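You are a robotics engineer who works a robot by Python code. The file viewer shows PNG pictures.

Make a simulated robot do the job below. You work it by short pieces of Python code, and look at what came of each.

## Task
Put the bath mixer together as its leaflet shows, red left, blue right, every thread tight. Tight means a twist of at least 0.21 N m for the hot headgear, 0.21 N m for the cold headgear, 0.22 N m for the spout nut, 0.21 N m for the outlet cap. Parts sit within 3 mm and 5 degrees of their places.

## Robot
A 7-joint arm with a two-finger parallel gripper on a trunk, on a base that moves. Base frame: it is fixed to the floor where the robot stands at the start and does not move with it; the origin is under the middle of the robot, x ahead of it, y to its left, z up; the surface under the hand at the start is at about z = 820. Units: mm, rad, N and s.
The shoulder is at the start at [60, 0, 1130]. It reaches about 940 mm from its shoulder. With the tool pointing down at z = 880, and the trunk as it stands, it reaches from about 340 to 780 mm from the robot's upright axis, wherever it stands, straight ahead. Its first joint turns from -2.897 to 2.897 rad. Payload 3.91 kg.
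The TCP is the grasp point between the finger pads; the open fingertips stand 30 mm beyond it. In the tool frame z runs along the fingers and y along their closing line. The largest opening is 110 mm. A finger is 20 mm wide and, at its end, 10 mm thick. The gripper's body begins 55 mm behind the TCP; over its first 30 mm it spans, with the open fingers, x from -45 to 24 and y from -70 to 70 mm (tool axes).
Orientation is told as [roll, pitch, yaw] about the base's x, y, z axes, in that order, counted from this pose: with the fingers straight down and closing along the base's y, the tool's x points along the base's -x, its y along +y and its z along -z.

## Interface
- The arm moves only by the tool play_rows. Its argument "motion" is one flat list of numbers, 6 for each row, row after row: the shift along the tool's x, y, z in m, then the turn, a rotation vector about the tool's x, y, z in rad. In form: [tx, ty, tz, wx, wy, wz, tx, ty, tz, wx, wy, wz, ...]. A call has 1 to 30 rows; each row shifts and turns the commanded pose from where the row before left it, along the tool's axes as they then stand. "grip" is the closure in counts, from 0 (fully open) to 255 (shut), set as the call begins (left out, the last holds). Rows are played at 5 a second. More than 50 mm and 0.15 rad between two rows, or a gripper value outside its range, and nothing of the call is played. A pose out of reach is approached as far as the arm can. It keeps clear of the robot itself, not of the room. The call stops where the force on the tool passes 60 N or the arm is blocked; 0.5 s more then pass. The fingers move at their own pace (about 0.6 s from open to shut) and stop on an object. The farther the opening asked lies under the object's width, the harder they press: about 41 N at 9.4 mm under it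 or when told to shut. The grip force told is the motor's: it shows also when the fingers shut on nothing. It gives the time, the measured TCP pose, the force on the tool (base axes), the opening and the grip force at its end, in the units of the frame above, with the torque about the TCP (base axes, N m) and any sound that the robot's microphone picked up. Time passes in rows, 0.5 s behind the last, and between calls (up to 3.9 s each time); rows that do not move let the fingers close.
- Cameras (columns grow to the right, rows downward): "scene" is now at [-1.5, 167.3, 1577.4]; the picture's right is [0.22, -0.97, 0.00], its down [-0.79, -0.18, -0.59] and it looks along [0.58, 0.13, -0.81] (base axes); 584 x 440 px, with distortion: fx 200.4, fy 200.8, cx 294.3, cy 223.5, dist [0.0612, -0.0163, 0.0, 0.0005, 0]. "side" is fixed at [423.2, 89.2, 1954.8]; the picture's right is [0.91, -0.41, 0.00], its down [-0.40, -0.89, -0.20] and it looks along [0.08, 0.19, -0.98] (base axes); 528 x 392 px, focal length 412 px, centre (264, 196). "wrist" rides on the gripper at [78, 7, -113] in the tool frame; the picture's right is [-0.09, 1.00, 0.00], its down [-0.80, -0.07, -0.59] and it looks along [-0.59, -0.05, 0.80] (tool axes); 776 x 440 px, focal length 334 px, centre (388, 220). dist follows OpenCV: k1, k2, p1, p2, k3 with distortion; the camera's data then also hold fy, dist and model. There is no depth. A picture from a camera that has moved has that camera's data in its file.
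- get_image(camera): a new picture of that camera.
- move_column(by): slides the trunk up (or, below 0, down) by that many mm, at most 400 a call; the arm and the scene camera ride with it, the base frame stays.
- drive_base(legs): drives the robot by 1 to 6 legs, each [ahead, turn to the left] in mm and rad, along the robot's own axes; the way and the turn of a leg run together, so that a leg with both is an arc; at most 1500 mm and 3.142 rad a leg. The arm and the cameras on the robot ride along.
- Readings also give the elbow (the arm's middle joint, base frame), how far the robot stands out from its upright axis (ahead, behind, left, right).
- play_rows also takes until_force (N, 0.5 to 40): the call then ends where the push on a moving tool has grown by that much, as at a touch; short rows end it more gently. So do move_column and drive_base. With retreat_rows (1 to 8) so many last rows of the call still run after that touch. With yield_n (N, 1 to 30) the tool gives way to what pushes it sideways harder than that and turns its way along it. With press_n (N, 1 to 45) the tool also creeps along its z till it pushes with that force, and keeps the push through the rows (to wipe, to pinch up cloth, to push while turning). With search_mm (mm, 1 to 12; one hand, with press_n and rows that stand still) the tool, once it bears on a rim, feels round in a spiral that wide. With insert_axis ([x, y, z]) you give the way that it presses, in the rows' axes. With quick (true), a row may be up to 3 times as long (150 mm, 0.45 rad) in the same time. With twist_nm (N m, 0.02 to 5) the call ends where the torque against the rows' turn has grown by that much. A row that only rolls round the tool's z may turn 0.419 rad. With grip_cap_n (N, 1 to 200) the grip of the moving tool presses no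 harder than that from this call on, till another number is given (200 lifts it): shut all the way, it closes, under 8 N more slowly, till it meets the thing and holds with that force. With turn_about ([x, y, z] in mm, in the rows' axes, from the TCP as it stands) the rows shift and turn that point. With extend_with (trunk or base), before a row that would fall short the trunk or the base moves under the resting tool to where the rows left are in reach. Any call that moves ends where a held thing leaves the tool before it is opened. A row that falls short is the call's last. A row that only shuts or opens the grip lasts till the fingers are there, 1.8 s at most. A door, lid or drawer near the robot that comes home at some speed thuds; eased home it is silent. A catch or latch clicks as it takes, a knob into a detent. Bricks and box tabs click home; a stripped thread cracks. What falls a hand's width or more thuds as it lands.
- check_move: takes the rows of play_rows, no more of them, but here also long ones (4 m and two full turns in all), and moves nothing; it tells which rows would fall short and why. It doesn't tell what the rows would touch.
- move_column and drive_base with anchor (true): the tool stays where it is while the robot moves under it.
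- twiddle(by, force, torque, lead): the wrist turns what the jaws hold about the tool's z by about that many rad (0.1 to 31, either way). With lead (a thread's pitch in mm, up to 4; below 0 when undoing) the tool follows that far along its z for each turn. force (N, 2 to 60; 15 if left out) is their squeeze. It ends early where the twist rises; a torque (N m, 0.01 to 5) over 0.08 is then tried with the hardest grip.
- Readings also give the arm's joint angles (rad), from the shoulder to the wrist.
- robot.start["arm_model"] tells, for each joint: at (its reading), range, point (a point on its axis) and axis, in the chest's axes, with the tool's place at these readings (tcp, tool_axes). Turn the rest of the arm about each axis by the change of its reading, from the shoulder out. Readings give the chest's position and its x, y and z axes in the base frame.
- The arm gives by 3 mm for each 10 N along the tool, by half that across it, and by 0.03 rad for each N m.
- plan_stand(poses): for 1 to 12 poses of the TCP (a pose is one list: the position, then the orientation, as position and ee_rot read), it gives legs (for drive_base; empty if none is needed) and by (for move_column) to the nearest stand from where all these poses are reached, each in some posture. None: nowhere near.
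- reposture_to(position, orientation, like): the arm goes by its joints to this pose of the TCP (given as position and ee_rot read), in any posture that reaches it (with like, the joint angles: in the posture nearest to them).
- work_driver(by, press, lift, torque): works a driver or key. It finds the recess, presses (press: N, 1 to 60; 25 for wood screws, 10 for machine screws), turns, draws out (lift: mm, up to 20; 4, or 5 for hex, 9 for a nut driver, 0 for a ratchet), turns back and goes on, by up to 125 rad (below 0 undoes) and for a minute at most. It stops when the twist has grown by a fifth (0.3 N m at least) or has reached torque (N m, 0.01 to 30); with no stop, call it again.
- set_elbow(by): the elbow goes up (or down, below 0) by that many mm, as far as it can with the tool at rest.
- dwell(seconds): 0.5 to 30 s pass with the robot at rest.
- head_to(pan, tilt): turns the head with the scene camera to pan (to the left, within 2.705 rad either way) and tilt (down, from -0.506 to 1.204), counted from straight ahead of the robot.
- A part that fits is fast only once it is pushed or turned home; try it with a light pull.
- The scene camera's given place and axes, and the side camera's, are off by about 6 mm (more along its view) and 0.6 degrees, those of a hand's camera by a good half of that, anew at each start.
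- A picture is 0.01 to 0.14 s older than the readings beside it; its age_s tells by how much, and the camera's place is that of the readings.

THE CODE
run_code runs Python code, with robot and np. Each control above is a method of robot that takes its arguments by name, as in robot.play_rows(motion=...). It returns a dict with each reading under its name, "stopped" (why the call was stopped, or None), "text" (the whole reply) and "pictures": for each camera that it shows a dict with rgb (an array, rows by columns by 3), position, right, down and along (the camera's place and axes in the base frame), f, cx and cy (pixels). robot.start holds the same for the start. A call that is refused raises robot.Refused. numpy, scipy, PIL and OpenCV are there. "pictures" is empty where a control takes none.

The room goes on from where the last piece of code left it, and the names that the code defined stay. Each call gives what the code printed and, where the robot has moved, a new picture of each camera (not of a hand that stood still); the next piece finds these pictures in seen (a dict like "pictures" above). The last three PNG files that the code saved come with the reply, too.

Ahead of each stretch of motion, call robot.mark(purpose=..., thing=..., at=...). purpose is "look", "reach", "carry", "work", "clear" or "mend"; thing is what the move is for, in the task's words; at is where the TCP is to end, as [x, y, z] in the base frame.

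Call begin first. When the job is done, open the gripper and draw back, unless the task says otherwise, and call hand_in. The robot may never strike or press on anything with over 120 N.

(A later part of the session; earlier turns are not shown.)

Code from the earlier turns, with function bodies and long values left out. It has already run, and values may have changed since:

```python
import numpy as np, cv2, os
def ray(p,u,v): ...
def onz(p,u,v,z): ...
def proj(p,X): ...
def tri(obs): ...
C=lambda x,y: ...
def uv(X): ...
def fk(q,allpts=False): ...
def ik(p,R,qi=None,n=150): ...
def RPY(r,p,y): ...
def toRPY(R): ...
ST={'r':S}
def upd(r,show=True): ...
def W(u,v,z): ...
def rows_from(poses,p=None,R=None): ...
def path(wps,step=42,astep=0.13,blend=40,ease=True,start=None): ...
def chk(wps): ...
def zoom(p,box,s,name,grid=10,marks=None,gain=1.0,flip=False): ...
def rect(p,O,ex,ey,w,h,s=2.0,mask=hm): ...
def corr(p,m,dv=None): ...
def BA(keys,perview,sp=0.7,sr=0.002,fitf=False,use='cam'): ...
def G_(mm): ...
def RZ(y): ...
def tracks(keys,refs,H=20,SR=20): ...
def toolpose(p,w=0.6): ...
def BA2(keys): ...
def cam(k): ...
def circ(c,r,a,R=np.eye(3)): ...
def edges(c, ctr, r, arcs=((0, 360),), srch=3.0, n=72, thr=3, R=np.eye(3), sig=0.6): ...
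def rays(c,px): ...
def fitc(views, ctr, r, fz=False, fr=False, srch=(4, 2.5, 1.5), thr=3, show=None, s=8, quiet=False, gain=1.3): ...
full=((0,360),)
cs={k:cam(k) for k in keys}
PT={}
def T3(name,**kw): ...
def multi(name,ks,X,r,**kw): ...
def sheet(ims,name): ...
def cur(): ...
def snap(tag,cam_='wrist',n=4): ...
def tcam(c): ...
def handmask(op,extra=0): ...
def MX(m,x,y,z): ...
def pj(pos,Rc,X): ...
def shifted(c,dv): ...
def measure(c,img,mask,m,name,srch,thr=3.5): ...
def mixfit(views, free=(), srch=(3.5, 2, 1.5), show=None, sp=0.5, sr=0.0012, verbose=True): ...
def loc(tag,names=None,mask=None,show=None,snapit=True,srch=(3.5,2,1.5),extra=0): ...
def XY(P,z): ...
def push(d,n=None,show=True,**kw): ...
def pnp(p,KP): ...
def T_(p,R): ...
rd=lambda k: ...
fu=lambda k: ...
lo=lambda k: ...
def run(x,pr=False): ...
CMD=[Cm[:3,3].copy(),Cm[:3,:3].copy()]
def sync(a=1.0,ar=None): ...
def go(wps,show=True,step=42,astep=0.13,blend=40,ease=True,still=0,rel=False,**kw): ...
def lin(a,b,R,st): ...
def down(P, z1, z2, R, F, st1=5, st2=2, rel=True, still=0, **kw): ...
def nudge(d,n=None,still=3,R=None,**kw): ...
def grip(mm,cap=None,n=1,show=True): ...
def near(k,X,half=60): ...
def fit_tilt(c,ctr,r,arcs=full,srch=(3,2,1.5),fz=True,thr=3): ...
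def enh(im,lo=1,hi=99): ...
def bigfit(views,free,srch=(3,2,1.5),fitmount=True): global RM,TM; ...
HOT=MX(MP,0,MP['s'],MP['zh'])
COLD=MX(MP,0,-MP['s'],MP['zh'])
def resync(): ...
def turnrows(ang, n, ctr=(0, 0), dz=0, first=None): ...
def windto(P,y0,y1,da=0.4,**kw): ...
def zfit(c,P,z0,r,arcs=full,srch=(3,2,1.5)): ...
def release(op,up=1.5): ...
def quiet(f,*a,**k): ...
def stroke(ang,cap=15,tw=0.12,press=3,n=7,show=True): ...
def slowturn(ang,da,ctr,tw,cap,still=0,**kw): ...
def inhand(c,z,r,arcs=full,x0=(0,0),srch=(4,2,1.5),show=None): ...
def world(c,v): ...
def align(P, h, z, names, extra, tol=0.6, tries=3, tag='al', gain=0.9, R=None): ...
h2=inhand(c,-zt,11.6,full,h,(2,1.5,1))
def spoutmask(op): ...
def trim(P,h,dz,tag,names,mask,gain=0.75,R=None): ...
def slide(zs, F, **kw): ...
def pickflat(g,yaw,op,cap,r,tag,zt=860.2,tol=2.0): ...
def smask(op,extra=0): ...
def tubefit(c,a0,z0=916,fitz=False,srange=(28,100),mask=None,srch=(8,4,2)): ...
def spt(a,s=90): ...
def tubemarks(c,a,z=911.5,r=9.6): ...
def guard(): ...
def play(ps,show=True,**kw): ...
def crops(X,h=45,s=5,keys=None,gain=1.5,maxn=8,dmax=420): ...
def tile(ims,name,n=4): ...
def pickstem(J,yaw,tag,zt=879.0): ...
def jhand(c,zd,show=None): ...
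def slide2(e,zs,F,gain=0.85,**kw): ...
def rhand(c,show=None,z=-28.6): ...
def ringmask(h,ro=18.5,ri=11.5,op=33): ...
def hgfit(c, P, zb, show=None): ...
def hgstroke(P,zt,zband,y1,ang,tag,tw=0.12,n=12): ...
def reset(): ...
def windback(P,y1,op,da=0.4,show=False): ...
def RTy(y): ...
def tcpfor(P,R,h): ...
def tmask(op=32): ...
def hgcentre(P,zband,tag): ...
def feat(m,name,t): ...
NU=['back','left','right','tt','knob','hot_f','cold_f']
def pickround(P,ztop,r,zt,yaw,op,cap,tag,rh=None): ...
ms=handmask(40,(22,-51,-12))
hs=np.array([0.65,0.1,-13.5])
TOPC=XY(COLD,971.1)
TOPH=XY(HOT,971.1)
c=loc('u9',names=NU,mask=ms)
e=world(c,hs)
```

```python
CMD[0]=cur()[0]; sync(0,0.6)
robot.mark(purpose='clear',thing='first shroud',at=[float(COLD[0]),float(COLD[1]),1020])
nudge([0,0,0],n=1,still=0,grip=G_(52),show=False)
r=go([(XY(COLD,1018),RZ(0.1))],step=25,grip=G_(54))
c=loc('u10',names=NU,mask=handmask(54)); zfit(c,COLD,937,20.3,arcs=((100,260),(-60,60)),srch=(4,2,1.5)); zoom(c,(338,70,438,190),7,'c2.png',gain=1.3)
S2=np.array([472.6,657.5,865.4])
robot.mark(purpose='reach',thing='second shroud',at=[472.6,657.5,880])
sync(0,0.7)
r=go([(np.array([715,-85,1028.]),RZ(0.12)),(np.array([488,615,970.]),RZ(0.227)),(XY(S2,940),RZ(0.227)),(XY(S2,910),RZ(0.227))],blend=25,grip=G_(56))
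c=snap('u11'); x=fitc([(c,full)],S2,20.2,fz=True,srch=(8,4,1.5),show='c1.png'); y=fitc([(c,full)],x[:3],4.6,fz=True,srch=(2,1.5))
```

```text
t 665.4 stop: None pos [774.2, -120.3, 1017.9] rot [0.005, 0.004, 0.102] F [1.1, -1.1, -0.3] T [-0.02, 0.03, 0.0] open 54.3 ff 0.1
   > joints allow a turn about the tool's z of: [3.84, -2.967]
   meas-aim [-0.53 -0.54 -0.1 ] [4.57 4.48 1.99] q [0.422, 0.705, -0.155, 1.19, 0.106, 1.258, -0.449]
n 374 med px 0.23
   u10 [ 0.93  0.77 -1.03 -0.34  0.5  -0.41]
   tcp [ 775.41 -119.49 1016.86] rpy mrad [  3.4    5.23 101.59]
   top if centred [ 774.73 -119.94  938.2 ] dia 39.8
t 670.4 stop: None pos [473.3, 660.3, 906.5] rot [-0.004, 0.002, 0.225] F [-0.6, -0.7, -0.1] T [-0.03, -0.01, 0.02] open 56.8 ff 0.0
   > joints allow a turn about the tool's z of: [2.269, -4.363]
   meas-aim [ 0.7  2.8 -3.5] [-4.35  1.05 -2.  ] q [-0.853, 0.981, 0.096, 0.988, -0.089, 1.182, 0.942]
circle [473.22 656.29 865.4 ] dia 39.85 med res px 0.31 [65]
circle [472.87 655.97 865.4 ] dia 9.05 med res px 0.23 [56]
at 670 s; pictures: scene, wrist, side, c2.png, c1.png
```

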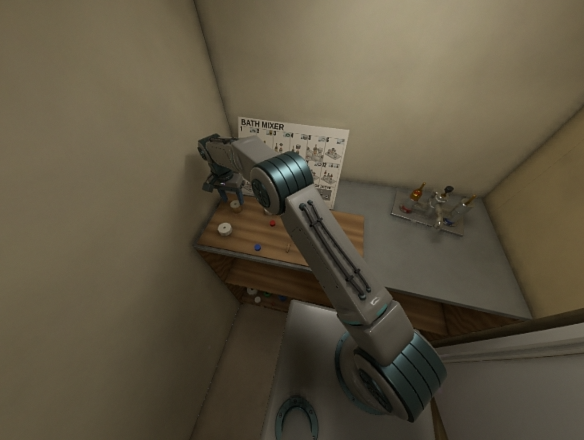

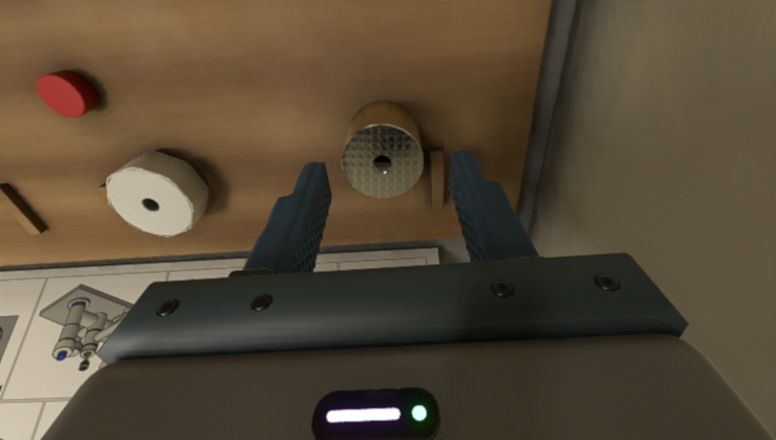

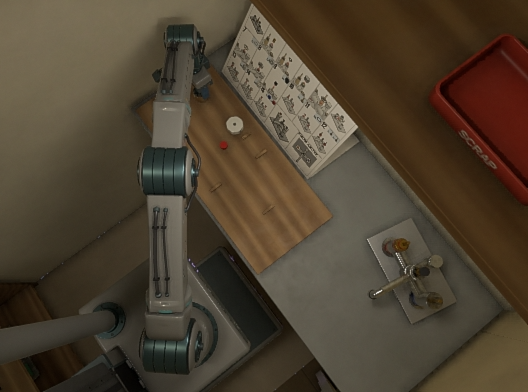

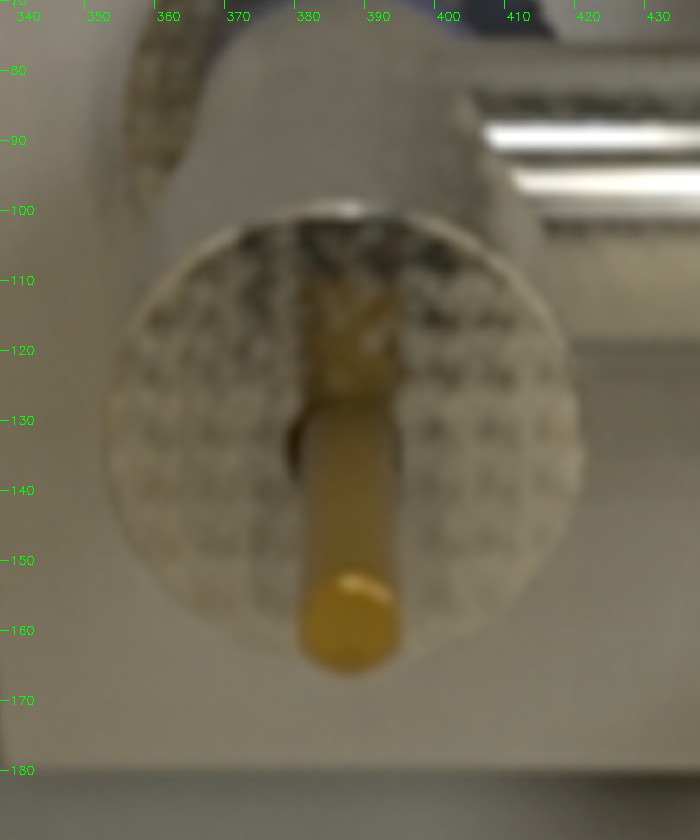

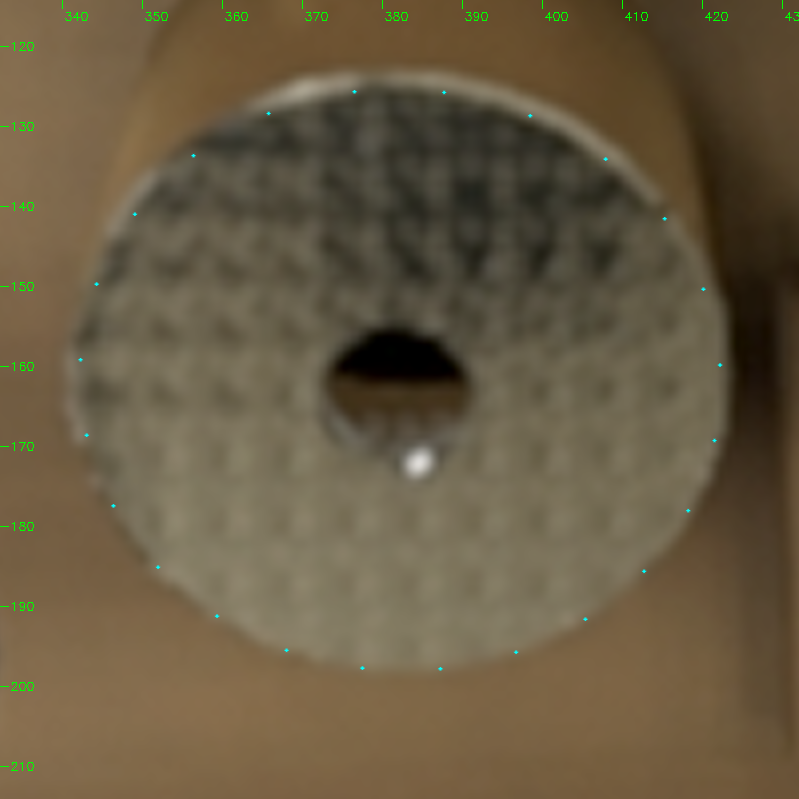

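```python
hs=pickround(np.array([473.0,656.3,0]),865.4,20.1,880,0.227,52,20,'u12',rh=4.7)
ho=inhand(cs['u12b'],hs[2],20.1,arcs=((-60,60),(120,240))); print(ho)
assert 38<ST['r']['opening']<41
hs=(hs+ho)/2
robot.mark(purpose='carry',thing='second shroud',at=[float(HOT[0]),float(HOT[1]),951])
p=CMD[0].copy()
r=go([(p+[0,-3,55],RZ(0.227)),(np.array([500,590,990.]),RZ(0.22)),(np.array([750,70,1050.]),RZ(0.1)),(XY(HOT,1048),RZ(0.1)),(XY(HOT,1031),RZ(0.1))],blend=20)
c=loc('u13',names=NU,mask=ms); print(inhand(c,hs[2],4.7,x0=hs[:2])); e=world(c,hs)-TOPH; print(e)
assert np.linalg.norm(e[:2])<7
sync(0,0.6)
ps=lin(CMD[0],CMD[0]+np.r_[-0.7*e[:2],-10],RZ(0.1),5); ps+=lin(ps[-1][0],ps[-1][0]+[0,0,-(e[2]-8.5)+10],RZ(0.1),5)
r=play(ps,until_force=4)
c=loc('u14',names=NU,mask=ms); e=world(c,hs)-TOPH; print(e); zoom(c,(338,140,438,240),8,'c1.png',gain=1.3)
```

```text
t 672.0 stop: None pos [472.6, 655.5, 879.8] rot [0.004, -0.005, 0.228] F [-0.3, -0.3, -0.4] T [0.01, -0.01, -0.01] open 52.7 ff 0.1
   > joints allow a turn about the tool's z of: [2.443, -4.363]
   meas-aim [-0.4 -0.8 -0.2] [ 5.02 -3.97  1.01] q [-0.85, 0.988, 0.094, 1.051, -0.089, 1.1, 0.942]
circle [473.57 656.25 865.4 ] dia 9.96 med res px 0.31 [60]
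in tool [  0.79   0.68 -14.77] [472.91 655.34 880.16]
t 673.1 stop: None pos [472.8, 653.5, 879.6] rot [0.004, -0.005, 0.228] F [-0.8, 1.5, 1.4] T [-0.01, -0.02, -0.02] open 40.1 ff 21.0
   > mean force: [0.12, 0.09, 0.37]
   > joints allow a turn about the tool's z of: [2.443, -4.363]
circle [ -0.1   -0.05 -13.95] dia 9.66 med res px 0.45 [53]
[ -0.1   -0.05 -13.95] [472.61 653.85 879.35] [  4.37  -4.22 227.95]
circle [ -0.65   0.08 -13.95] dia 40.62 med res px 0.32 [45]
[ -0.65   0.08 -13.95]
t 677.6 stop: None pos [774.3, 26.9, 1032.0] rot [0.002, 0.001, 0.101] F [-0.1, -1.0, -1.0] T [0.0, -0.01, -0.02] open 40.1 ff 21.3
   > joints allow a turn about the tool's z of: [3.665, -3.316]
   meas-aim [ 1.41 -3.31  1.  ] [1.89 1.2  1.  ] q [0.218, 0.614, -0.084, 1.304, 0.054, 1.227, -0.178]
n 324 med px 0.13
   u13 [ 0.57  0.24  0.52  0.83  1.16 -0.78]
   tcp [ 773.76   27.25 1032.26] rpy mrad [  2.99   2.36 100.72]
circle [ -0.28   0.21 -13.95] dia 9.73 med res px 0.17 [63]
[ -0.28   0.21 -13.95]
[ 0.46 -2.95 47.21]
t 679.8 stop: None pos [774.0, 30.5, 993.0] rot [0.002, 0.001, 0.101] F [0.5, 0.2, -0.2] T [0.01, -0.02, -0.01] open 40.1 ff 21.2
   > joints allow a turn about the tool's z of: [3.665, -3.491]
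n 292 med px 0.15
   u14 [ 0.34 -0.19  0.68  1.12  1.02 -1.2 ]
   tcp [773.67  30.55 993.01] rpy mrad [  3.14   2.08 100.74]
[0.36 0.35 7.96]
at 680 s; pictures: scene, wrist, side, c1.png
```

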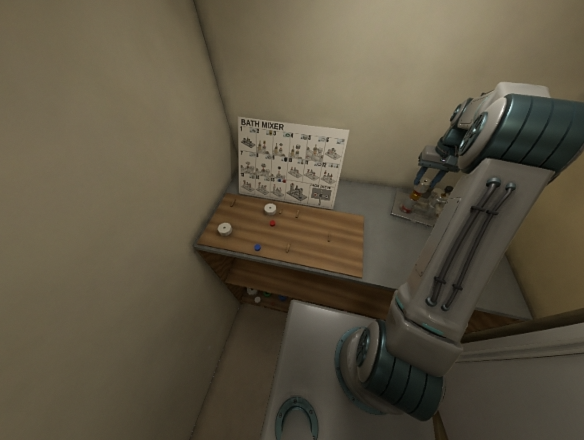

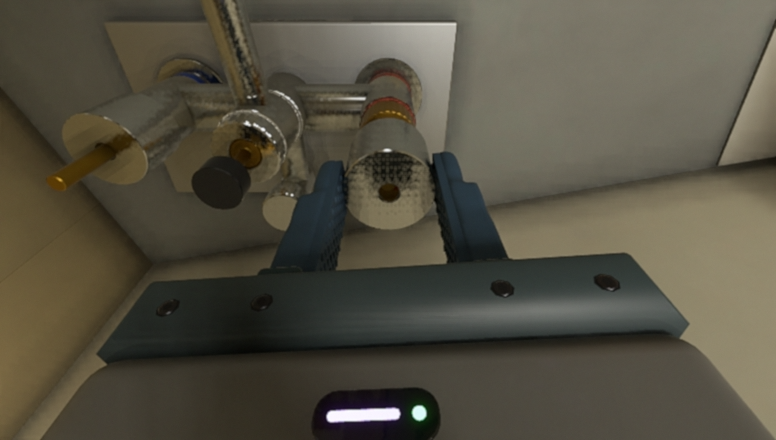

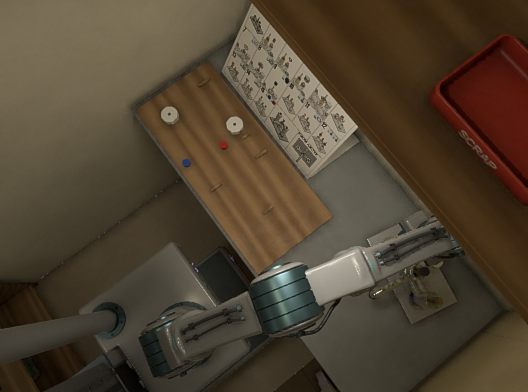

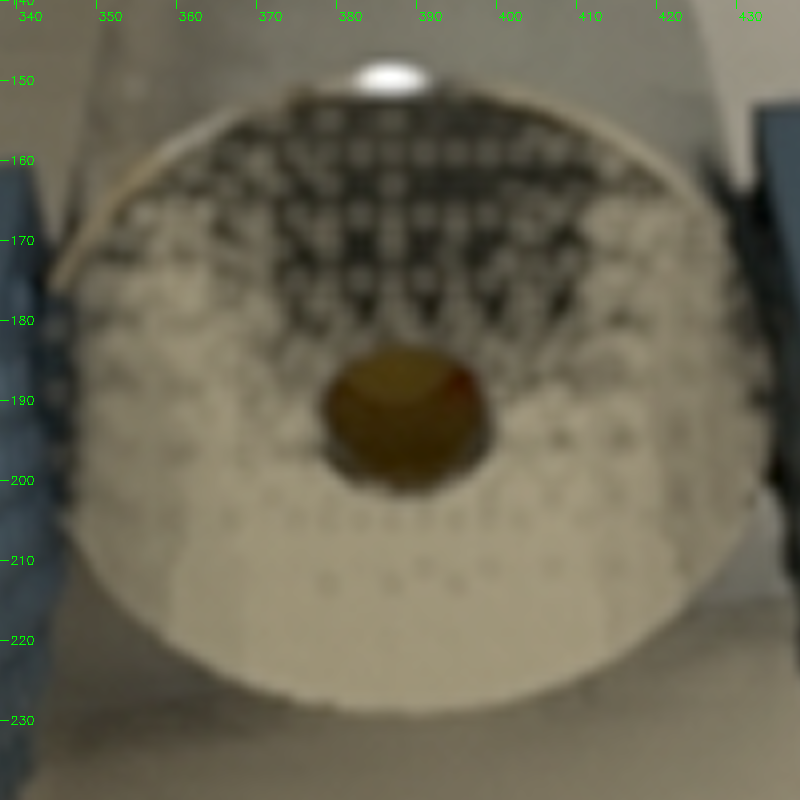

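```python
r=slide2(e,[(983,1.4),(975,3),(969,2),(954,3.5),(945,1.3)],8,gain=0.7)
c=loc('u15',names=NU,mask=ms); e=world(c,hs); print(e-XY(HOT,0)); zoom(c,(328,100,448,240),6,'c1.png',gain=1.3); print(inhand(c,hs[2],20.3,arcs=((-60,60),(120,240))))
i1=multi('shC',{'u13':full,'u14':full,'u10':((100,260),(-60,60))},XY(COLD,937.3),20.2,srch=(3,2,1.5)); print(PT['shC'][:3]-XY(COLD,0)); sheet([i1],'c2.png')
```

```text
t 685.2 stop: stopped in row 24: the force on the tool changed by as much as was asked; the commanded pose now lies on the row's line, as far along as the tool got pos [772.7, 31.2, 952.2] rot [0.002, 0.001, 0.101] F [-0.2, 0.6, 0.6] T [0.01, 0.02, 0.02] open 40.0 ff 21.1
   > joints allow a turn about the tool's z of: [3.665, -3.491]
   > stopped in row 24: the force on the tool changed by as much as was asked; the commanded pose now lies on the row's line, as far along as the tool got
n 249 med px 0.15
   u15 [ 0.54 -0.42 -0.1   0.22  0.73 -0.32]
   tcp [772.74  30.64 952.23] rpy mrad [  2.34   0.14 100.7 ]
[ -0.54   0.44 938.28]
circle [  0.01  -0.06 -13.95] dia 39.95 med res px 0.32 [42]
[  0.01  -0.06 -13.95]
shC: circle [ 774.54 -120.06  936.96] dia 40.93 med res px 0.2 [61, 62, 45]
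[ -0.19  -0.3  936.96]
at 685 s; pictures: scene, wrist, side, c1.png, t.png, c2.png
```

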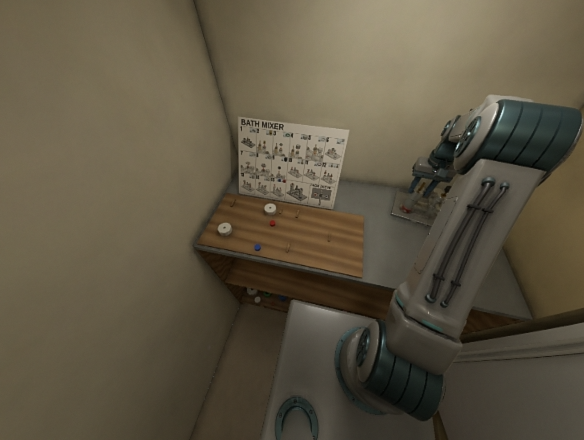

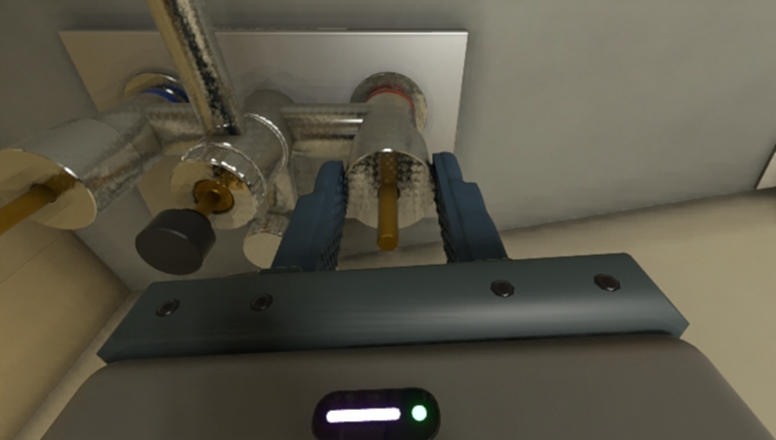

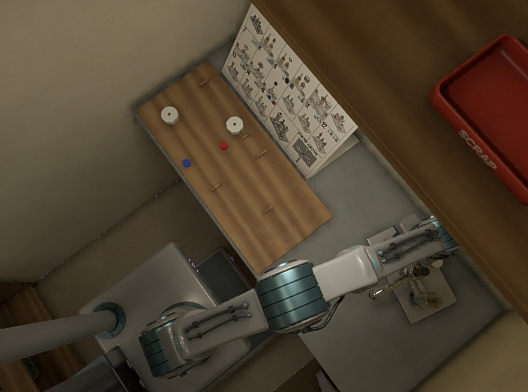

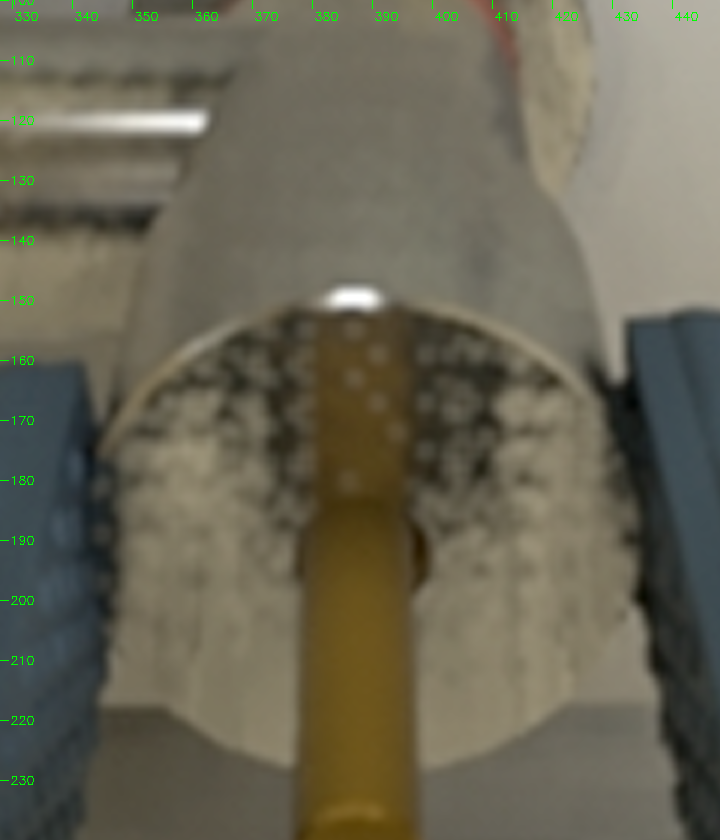

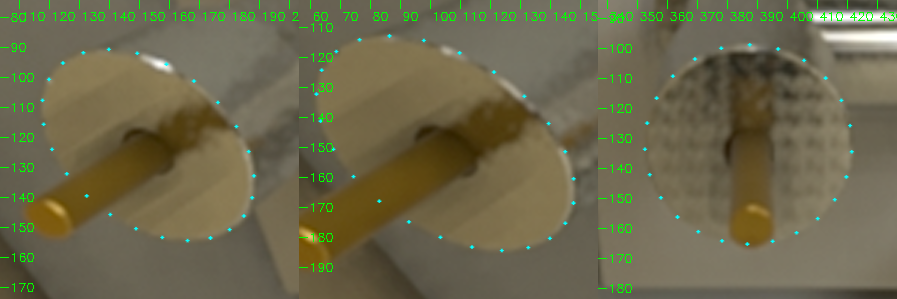

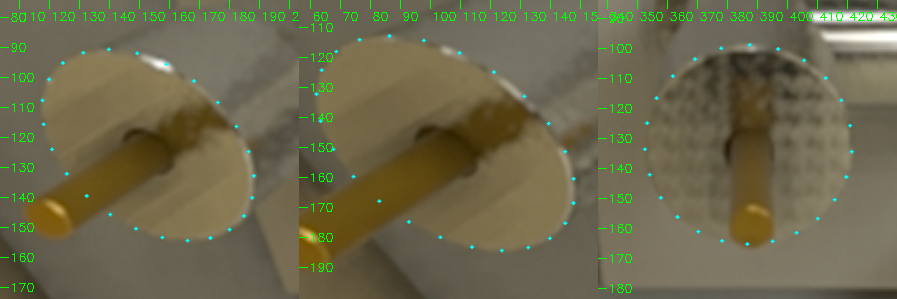

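```python
CMD[0]=cur()[0]; sync(0,0.6)
robot.mark(purpose='clear',thing='second shroud',at=[float(HOT[0]),float(HOT[1]),1018])
nudge([0,0,0],n=1,still=0,grip=G_(52),show=False)
r=go([(XY(HOT,1016),RZ(0.1))],step=25,grip=G_(62))
c=loc('u16',names=NU,mask=handmask(62)); zfit(c,HOT,937,20.3,arcs=((100,260),(-60,60)),srch=(4,2,1.5)); zfit(c,COLD,937,20.3,srch=(4,2,1.5))
def rect(c,P,h=32,s=8,gain=1.0):
    g=(np.arange(2*h*s)/s-h); X,Y=np.meshgrid(g,g); pts=np.c_[P[0]-Y.ravel(),P[1]-X.ravel(),np.full(X.size,P[2])]; q=proj(c,pts).astype(np.float32)
    im=cv2.remap(c['rgb'],q[:,0].reshape(X.shape),q[:,1].reshape(X.shape),cv2.INTER_CUBIC); return (255*(im/255)**(1/gain)).astype(np.uint8)
H1=np.array([524.1,526.0,853.6]); H2=np.array([364.9,632.3,853.6])
tile([rect(cs[k],H1,s=7) for k in ('c2','c1','u11','y2')]+[rect(cs[k],H2,s=7) for k in ('h16','h17','j8','j9b')],'c1.png',4)
a=zoom(cs['u11'],(95,135,225,245),6,None,gain=1.3); b=zoom(cs['j1'],(175,225,305,275),6,None,gain=1.2,flip=True); d=zoom(cs['L2'],(230,0,360,30),6,None,flip=True); sheet([a,b,d],'c2.png')
```

```text
t 687.0 stop: None pos [772.8, 29.4, 1017.3] rot [0.002, 0.001, 0.101] F [-0.3, 0.6, 0.4] T [-0.02, 0.03, 0.0] open 61.8 ff 0.0
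   > joints allow a turn about the tool's z of: [3.665, -3.316]
   meas-aim [-0.09 -0.81  1.3 ] [1.89 1.2  1.  ] q [0.216, 0.623, -0.08, 1.333, 0.052, 1.189, -0.175]
n 369 med px 0.13
   u16 [-0.16 -0.24  0.19  0.51  1.62 -1.48]
   tcp [ 773.09   29.35 1016.97] rpy mrad [  2.92   2.   100.14]
   top if centred [772.88  30.54 938.31] dia 39.79
   top if centred [ 774.48 -119.89  937.11] dia 40.92
at 687 s; pictures: scene, wrist, side, c1.png, c2.png
```

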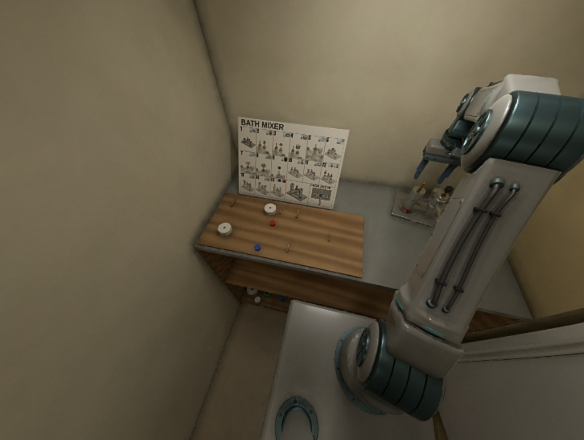

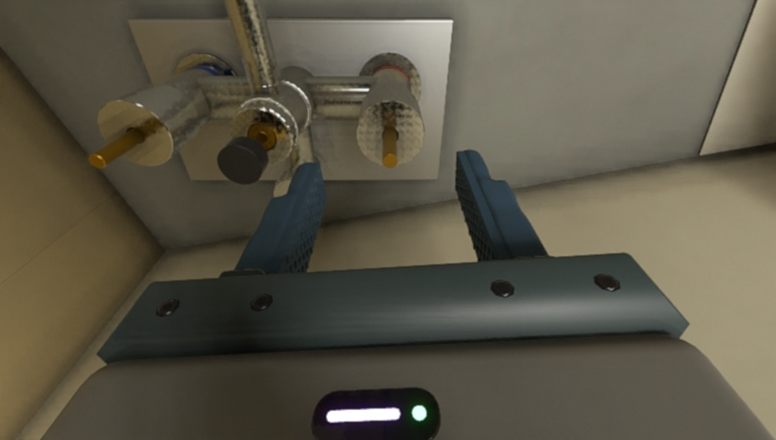

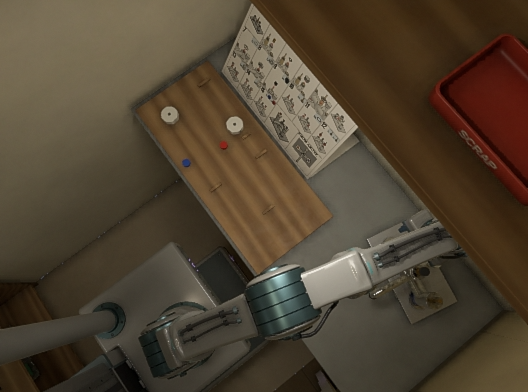

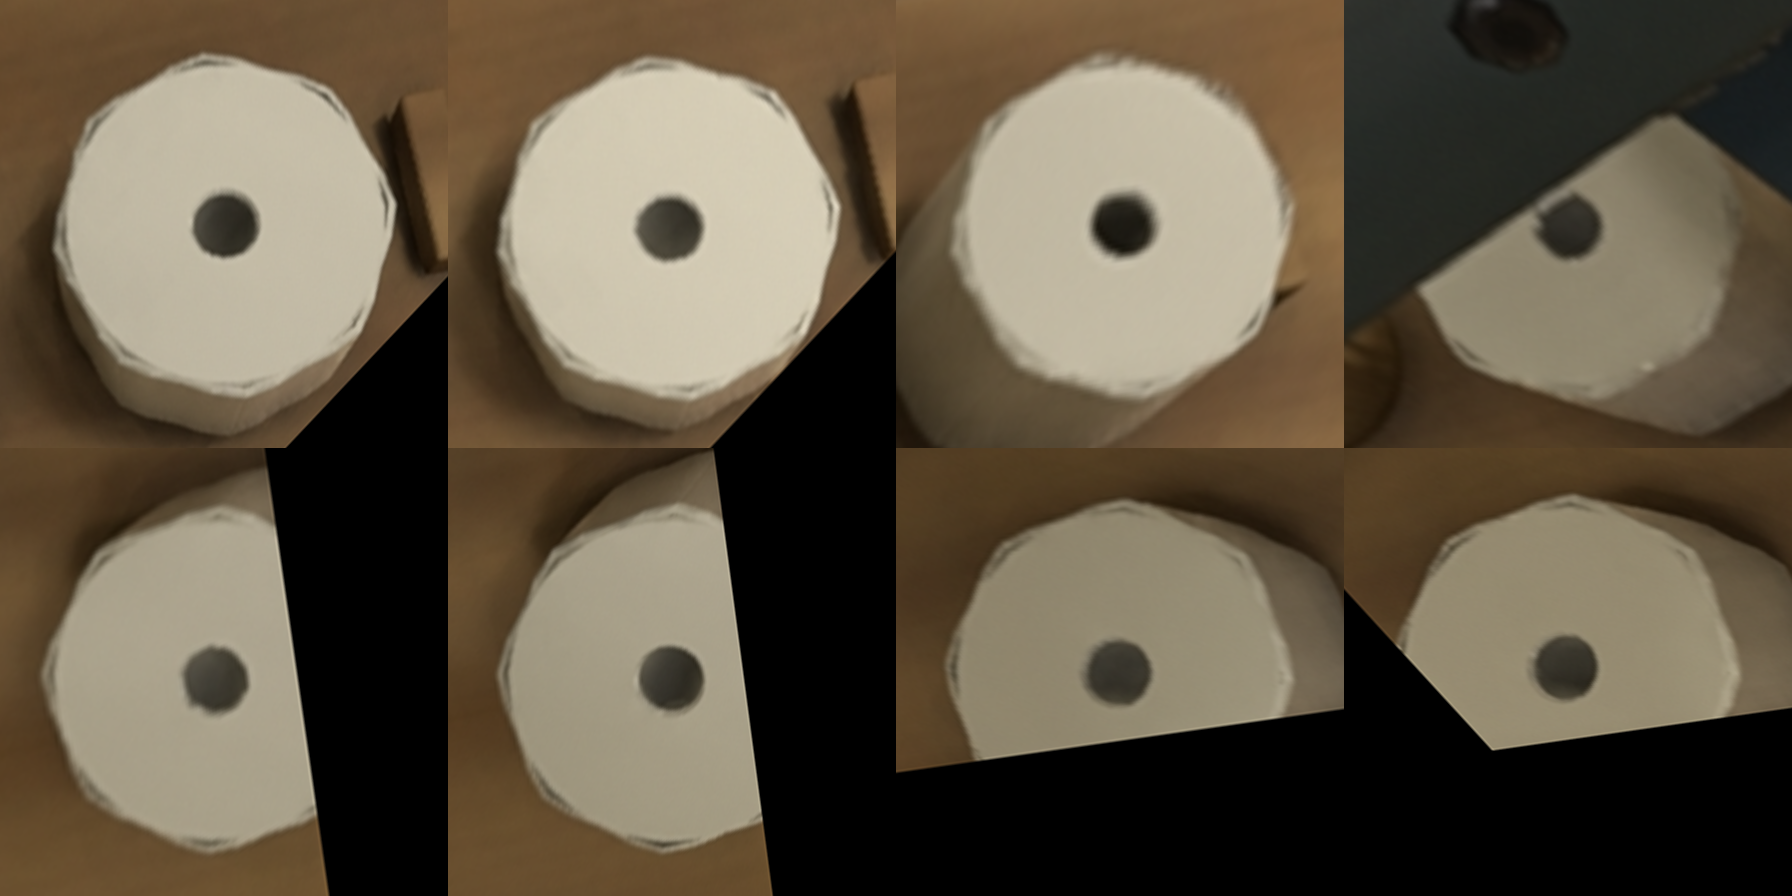

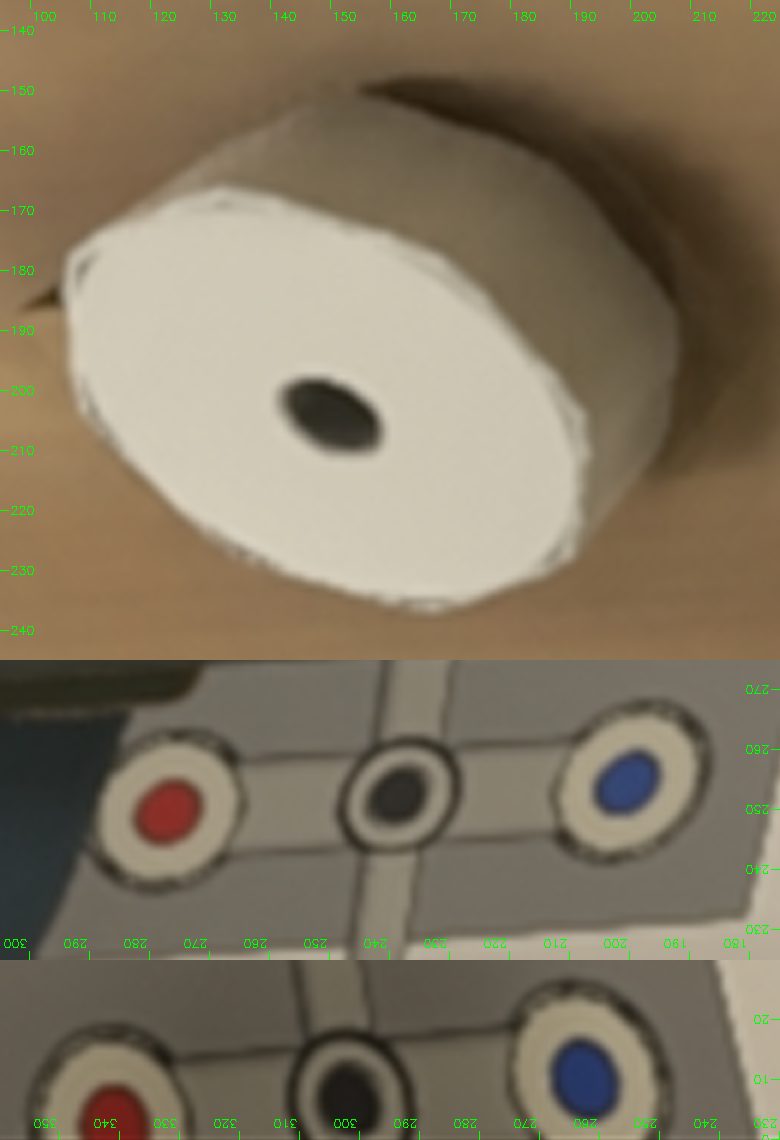

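```python
robot.mark(purpose='reach',thing='first handle',at=[524.1,526.0,868.5])
sync(0,0.7)
r=go([(np.array([735,90,1020.]),RZ(0.1)),(np.array([535,490,955.]),RZ(0.105)),(XY(H1,930),RZ(0.105)),(XY(H1,900),RZ(0.105))],blend=25,grip=G_(64))
c=snap('v1'); x=fitc([(c,full)],H1,4.55,fz=True,srch=(9,4,1.5),show='c1.png')
i=multi('hd1h',{'c2':full,'j2a':full,'c1':full,'u11':full,'u12a':full,'v1':full},x[:3],4.5)
```

```text
t 690.7 stop: None pos [523.8, 525.8, 895.9] rot [0.001, -0.006, 0.107] F [-0.2, 0.7, -0.1] T [0.0, 0.01, 0.03] open 63.6 ff 0.0
   > joints allow a turn about the tool's z of: [2.793, -4.538]
   meas-aim [-0.3 -0.2 -4.1] [ 1.63 -5.86  2.  ] q [-0.688, 0.74, 0.047, 1.494, -0.045, 0.904, 0.869]
circle [523.27 525.67 853.6 ] dia 9.24 med res px 0.15 [72]
hd1h: circle [523.3  526.13 854.6 ] dia 8.97 med res px 0.38 [68, 17, 67, 72, 72, 63]
at 691 s; pictures: scene, wrist, side, c1.png, t.png
```

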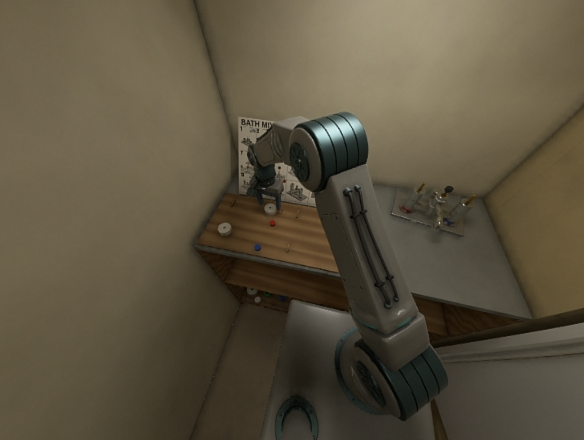

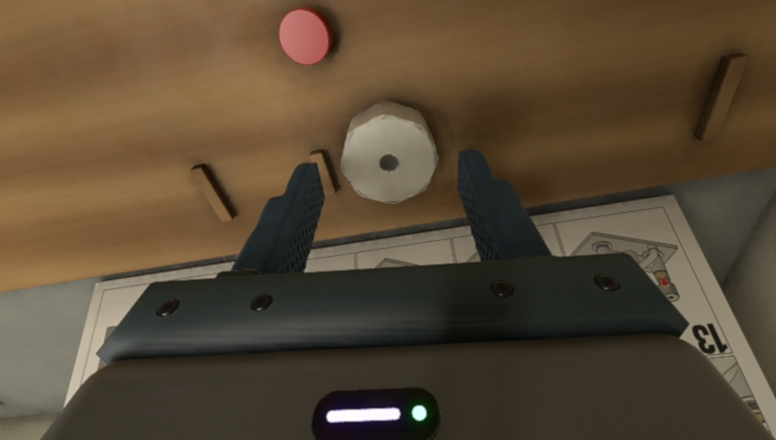

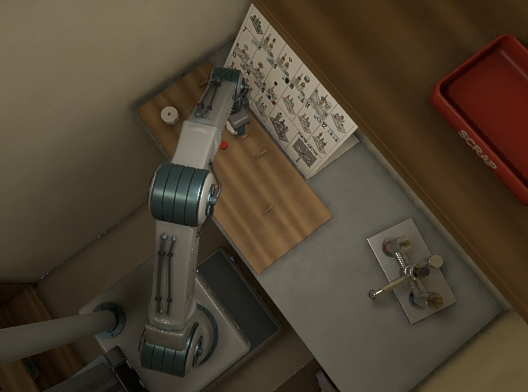

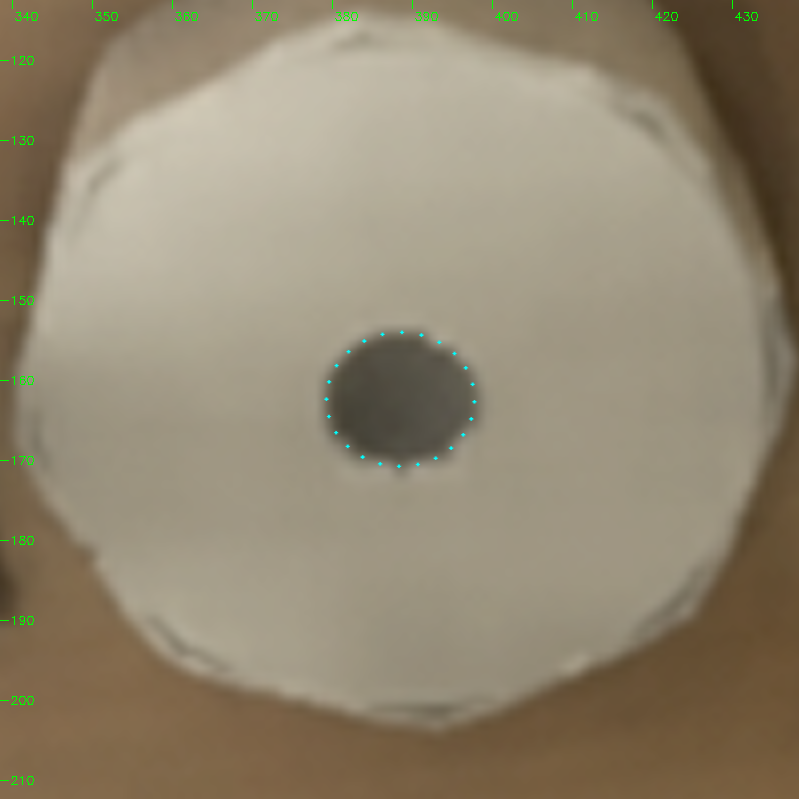

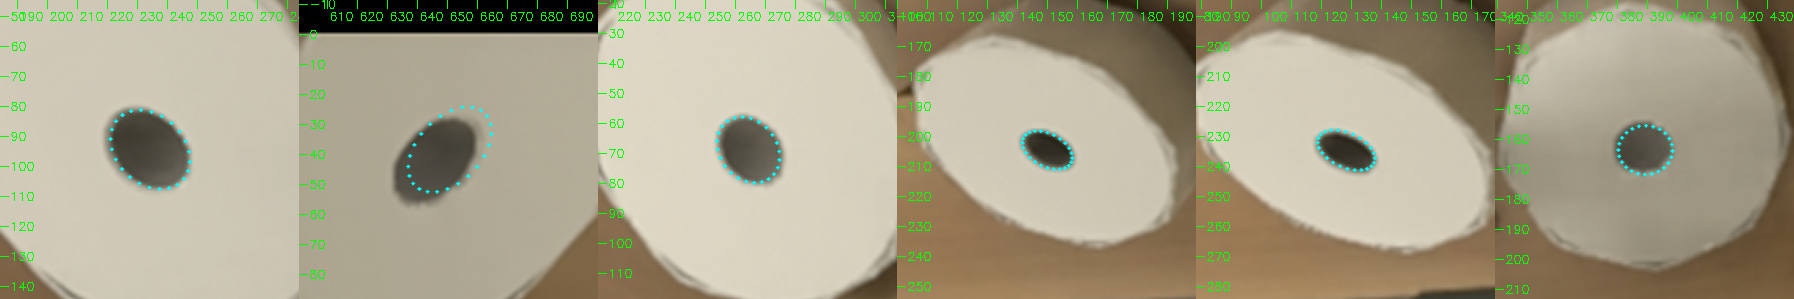

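```python
hd=pickround(np.array([523.3,525.9,0]),854.0,24,870,0.105,60,25,'v2',rh=4.55)
assert 44<ST['r']['opening']<51
robot.mark(purpose='carry',thing='first handle',at=[float(COLD[0]),float(COLD[1]),978])
p=CMD[0].copy(); YH=0.012
r=go([(p+[0,0,55],RZ(0.105)),(np.array([540,460,985.]),RZ(0.1)),(np.array([722,-98,1045.]),RZ(YH)),(XY(COLD,1040),RZ(YH)),(XY(COLD,1023),RZ(YH))],blend=20)
mhd=handmask(48,(26,-42,-15))
c=loc('v3',names=NU,mask=mhd,show='c2.png'); h2=inhand(c,hd[2],4.55,x0=hd[:2],show='c1.png'); print(h2)
hdb=np.array([h2[0],h2[1],hd[2]-24.6]); e=world(c,hdb)-TOPC; print(e,toRPY(c['R'])*1e3)
```

```text
t 692.1 stop: None pos [524.0, 527.2, 871.3] rot [-0.005, 0.003, 0.108] F [-0.4, -0.2, -1.0] T [0.0, -0.02, 0.03] open 59.5 ff 0.1
   > joints allow a turn about the tool's z of: [2.793, -4.538]
   meas-aim [0.7 1.3 1.3] [-5.29  2.45  3.01] q [-0.689, 0.78, 0.047, 1.497, -0.044, 0.871, 0.871]
circle [523.64 526.   854.  ] dia 9.13 med res px 0.15 [72]
in tool [  0.34  -0.9  -16.99] [523.25 526.94 870.99]
t 694.0 stop: None pos [523.7, 524.9, 871.7] rot [-0.007, 0.001, 0.108] F [-0.5, 0.7, -0.1] T [0.01, 0.0, -0.03] open 43.7 ff 23.2
   > mean force: [0.06, -0.11, 0.08]
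   > joints allow a turn about the tool's z of: [2.793, -4.538]
circle [  1.    -0.12 -17.34] dia 9.6 med res px 0.22 [72]
[  1.    -0.12 -17.34] [523.86 524.67 871.34] [ -5.09   2.9  108.49]
Traceback (most recent call last):
  File "code187", line 3, in <module>
    assert 44<ST['r']['opening']<51
           ^^^^^^^^^^^^^^^^^^^^^^^^
AssertionError
at 694 s; pictures: scene, wrist, side, c1.png
```

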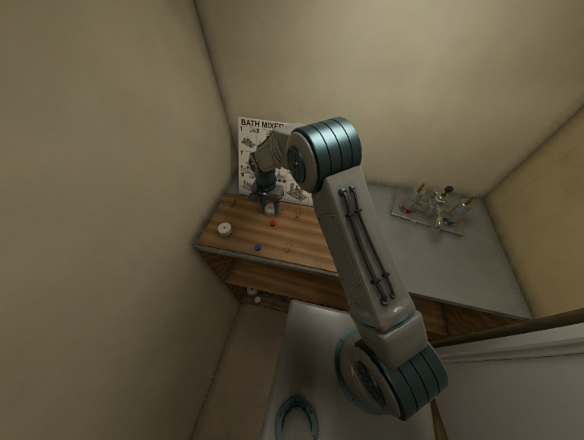

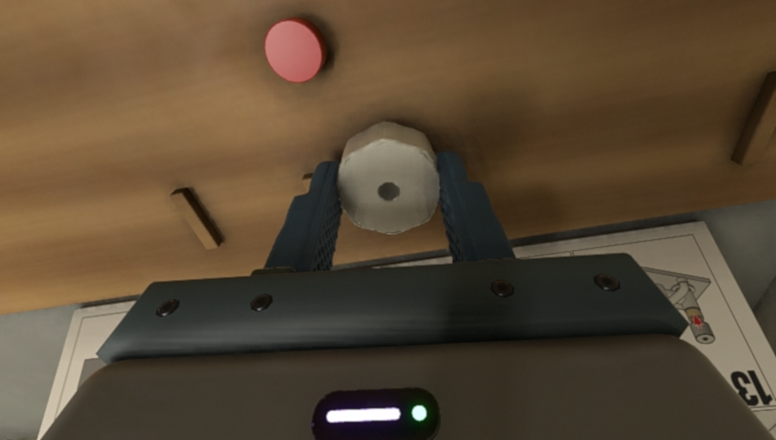

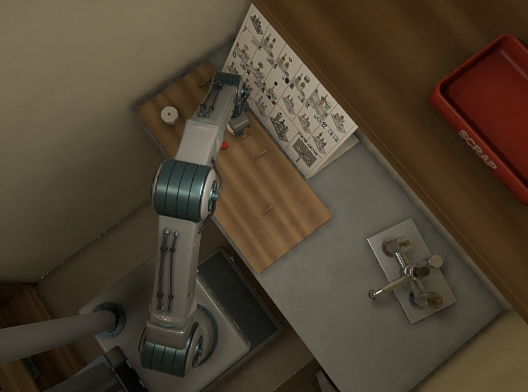

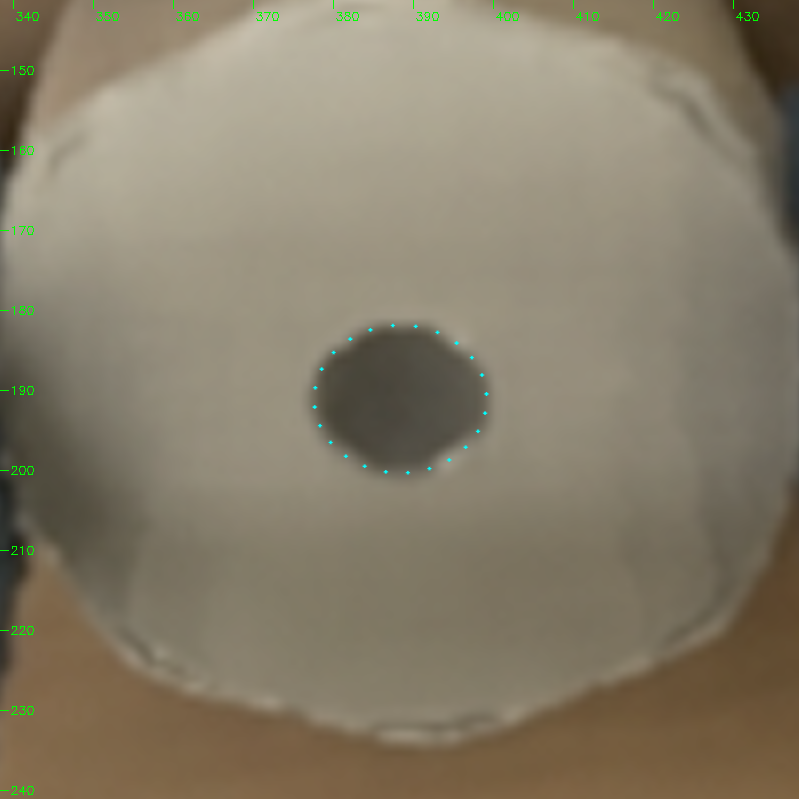

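```python
robot.mark(purpose='carry',thing='first handle',at=[float(COLD[0]),float(COLD[1]),978])
p=CMD[0].copy(); YH=0.012
r=go([(p+[0,0,55],RZ(0.105)),(np.array([540,460,985.]),RZ(0.1)),(np.array([722,-98,1045.]),RZ(YH)),(XY(COLD,1040),RZ(YH)),(XY(COLD,1024),RZ(YH))],blend=20)
mhd=handmask(44,(26,-42,-15))
c=loc('v3',names=NU,mask=mhd,show='c2.png'); h2=inhand(c,hd[2],4.55,x0=hd[:2],show='c1.png'); print(h2)
hdb=np.array([h2[0],h2[1],hd[2]-24.6]); e=world(c,hdb)-TOPC; print(e,toRPY(c['R'])*1e3)
```

```text
t 698.7 stop: None pos [771.8, -119.6, 1025.4] rot [-0.003, 0.002, 0.011] F [0.0, -0.5, -1.2] T [-0.02, 0.0, -0.01] open 43.7 ff 23.8
   > joints allow a turn about the tool's z of: [3.84, -2.967]
   meas-aim [-2.93  0.16  1.4 ] [-3.02  1.97 -1.  ] q [0.401, 0.691, -0.192, 1.196, 0.126, 1.265, -0.374]
n 297 med px 0.15
   v3 [ 0.65 -0.59 -0.12 -0.32 -0.32 -0.82]
   tcp [ 772.48 -120.36 1025.19] rpy mrad [-3.05  1.67 10.88]
circle [  0.87  -0.01 -17.34] dia 9.1 med res px 0.13 [72]
[  0.87  -0.01 -17.34]
[-1.45 -0.73 12.15] [-3.05  1.67 10.88]
at 699 s; pictures: scene, wrist, side, c2.png, c1.png
```

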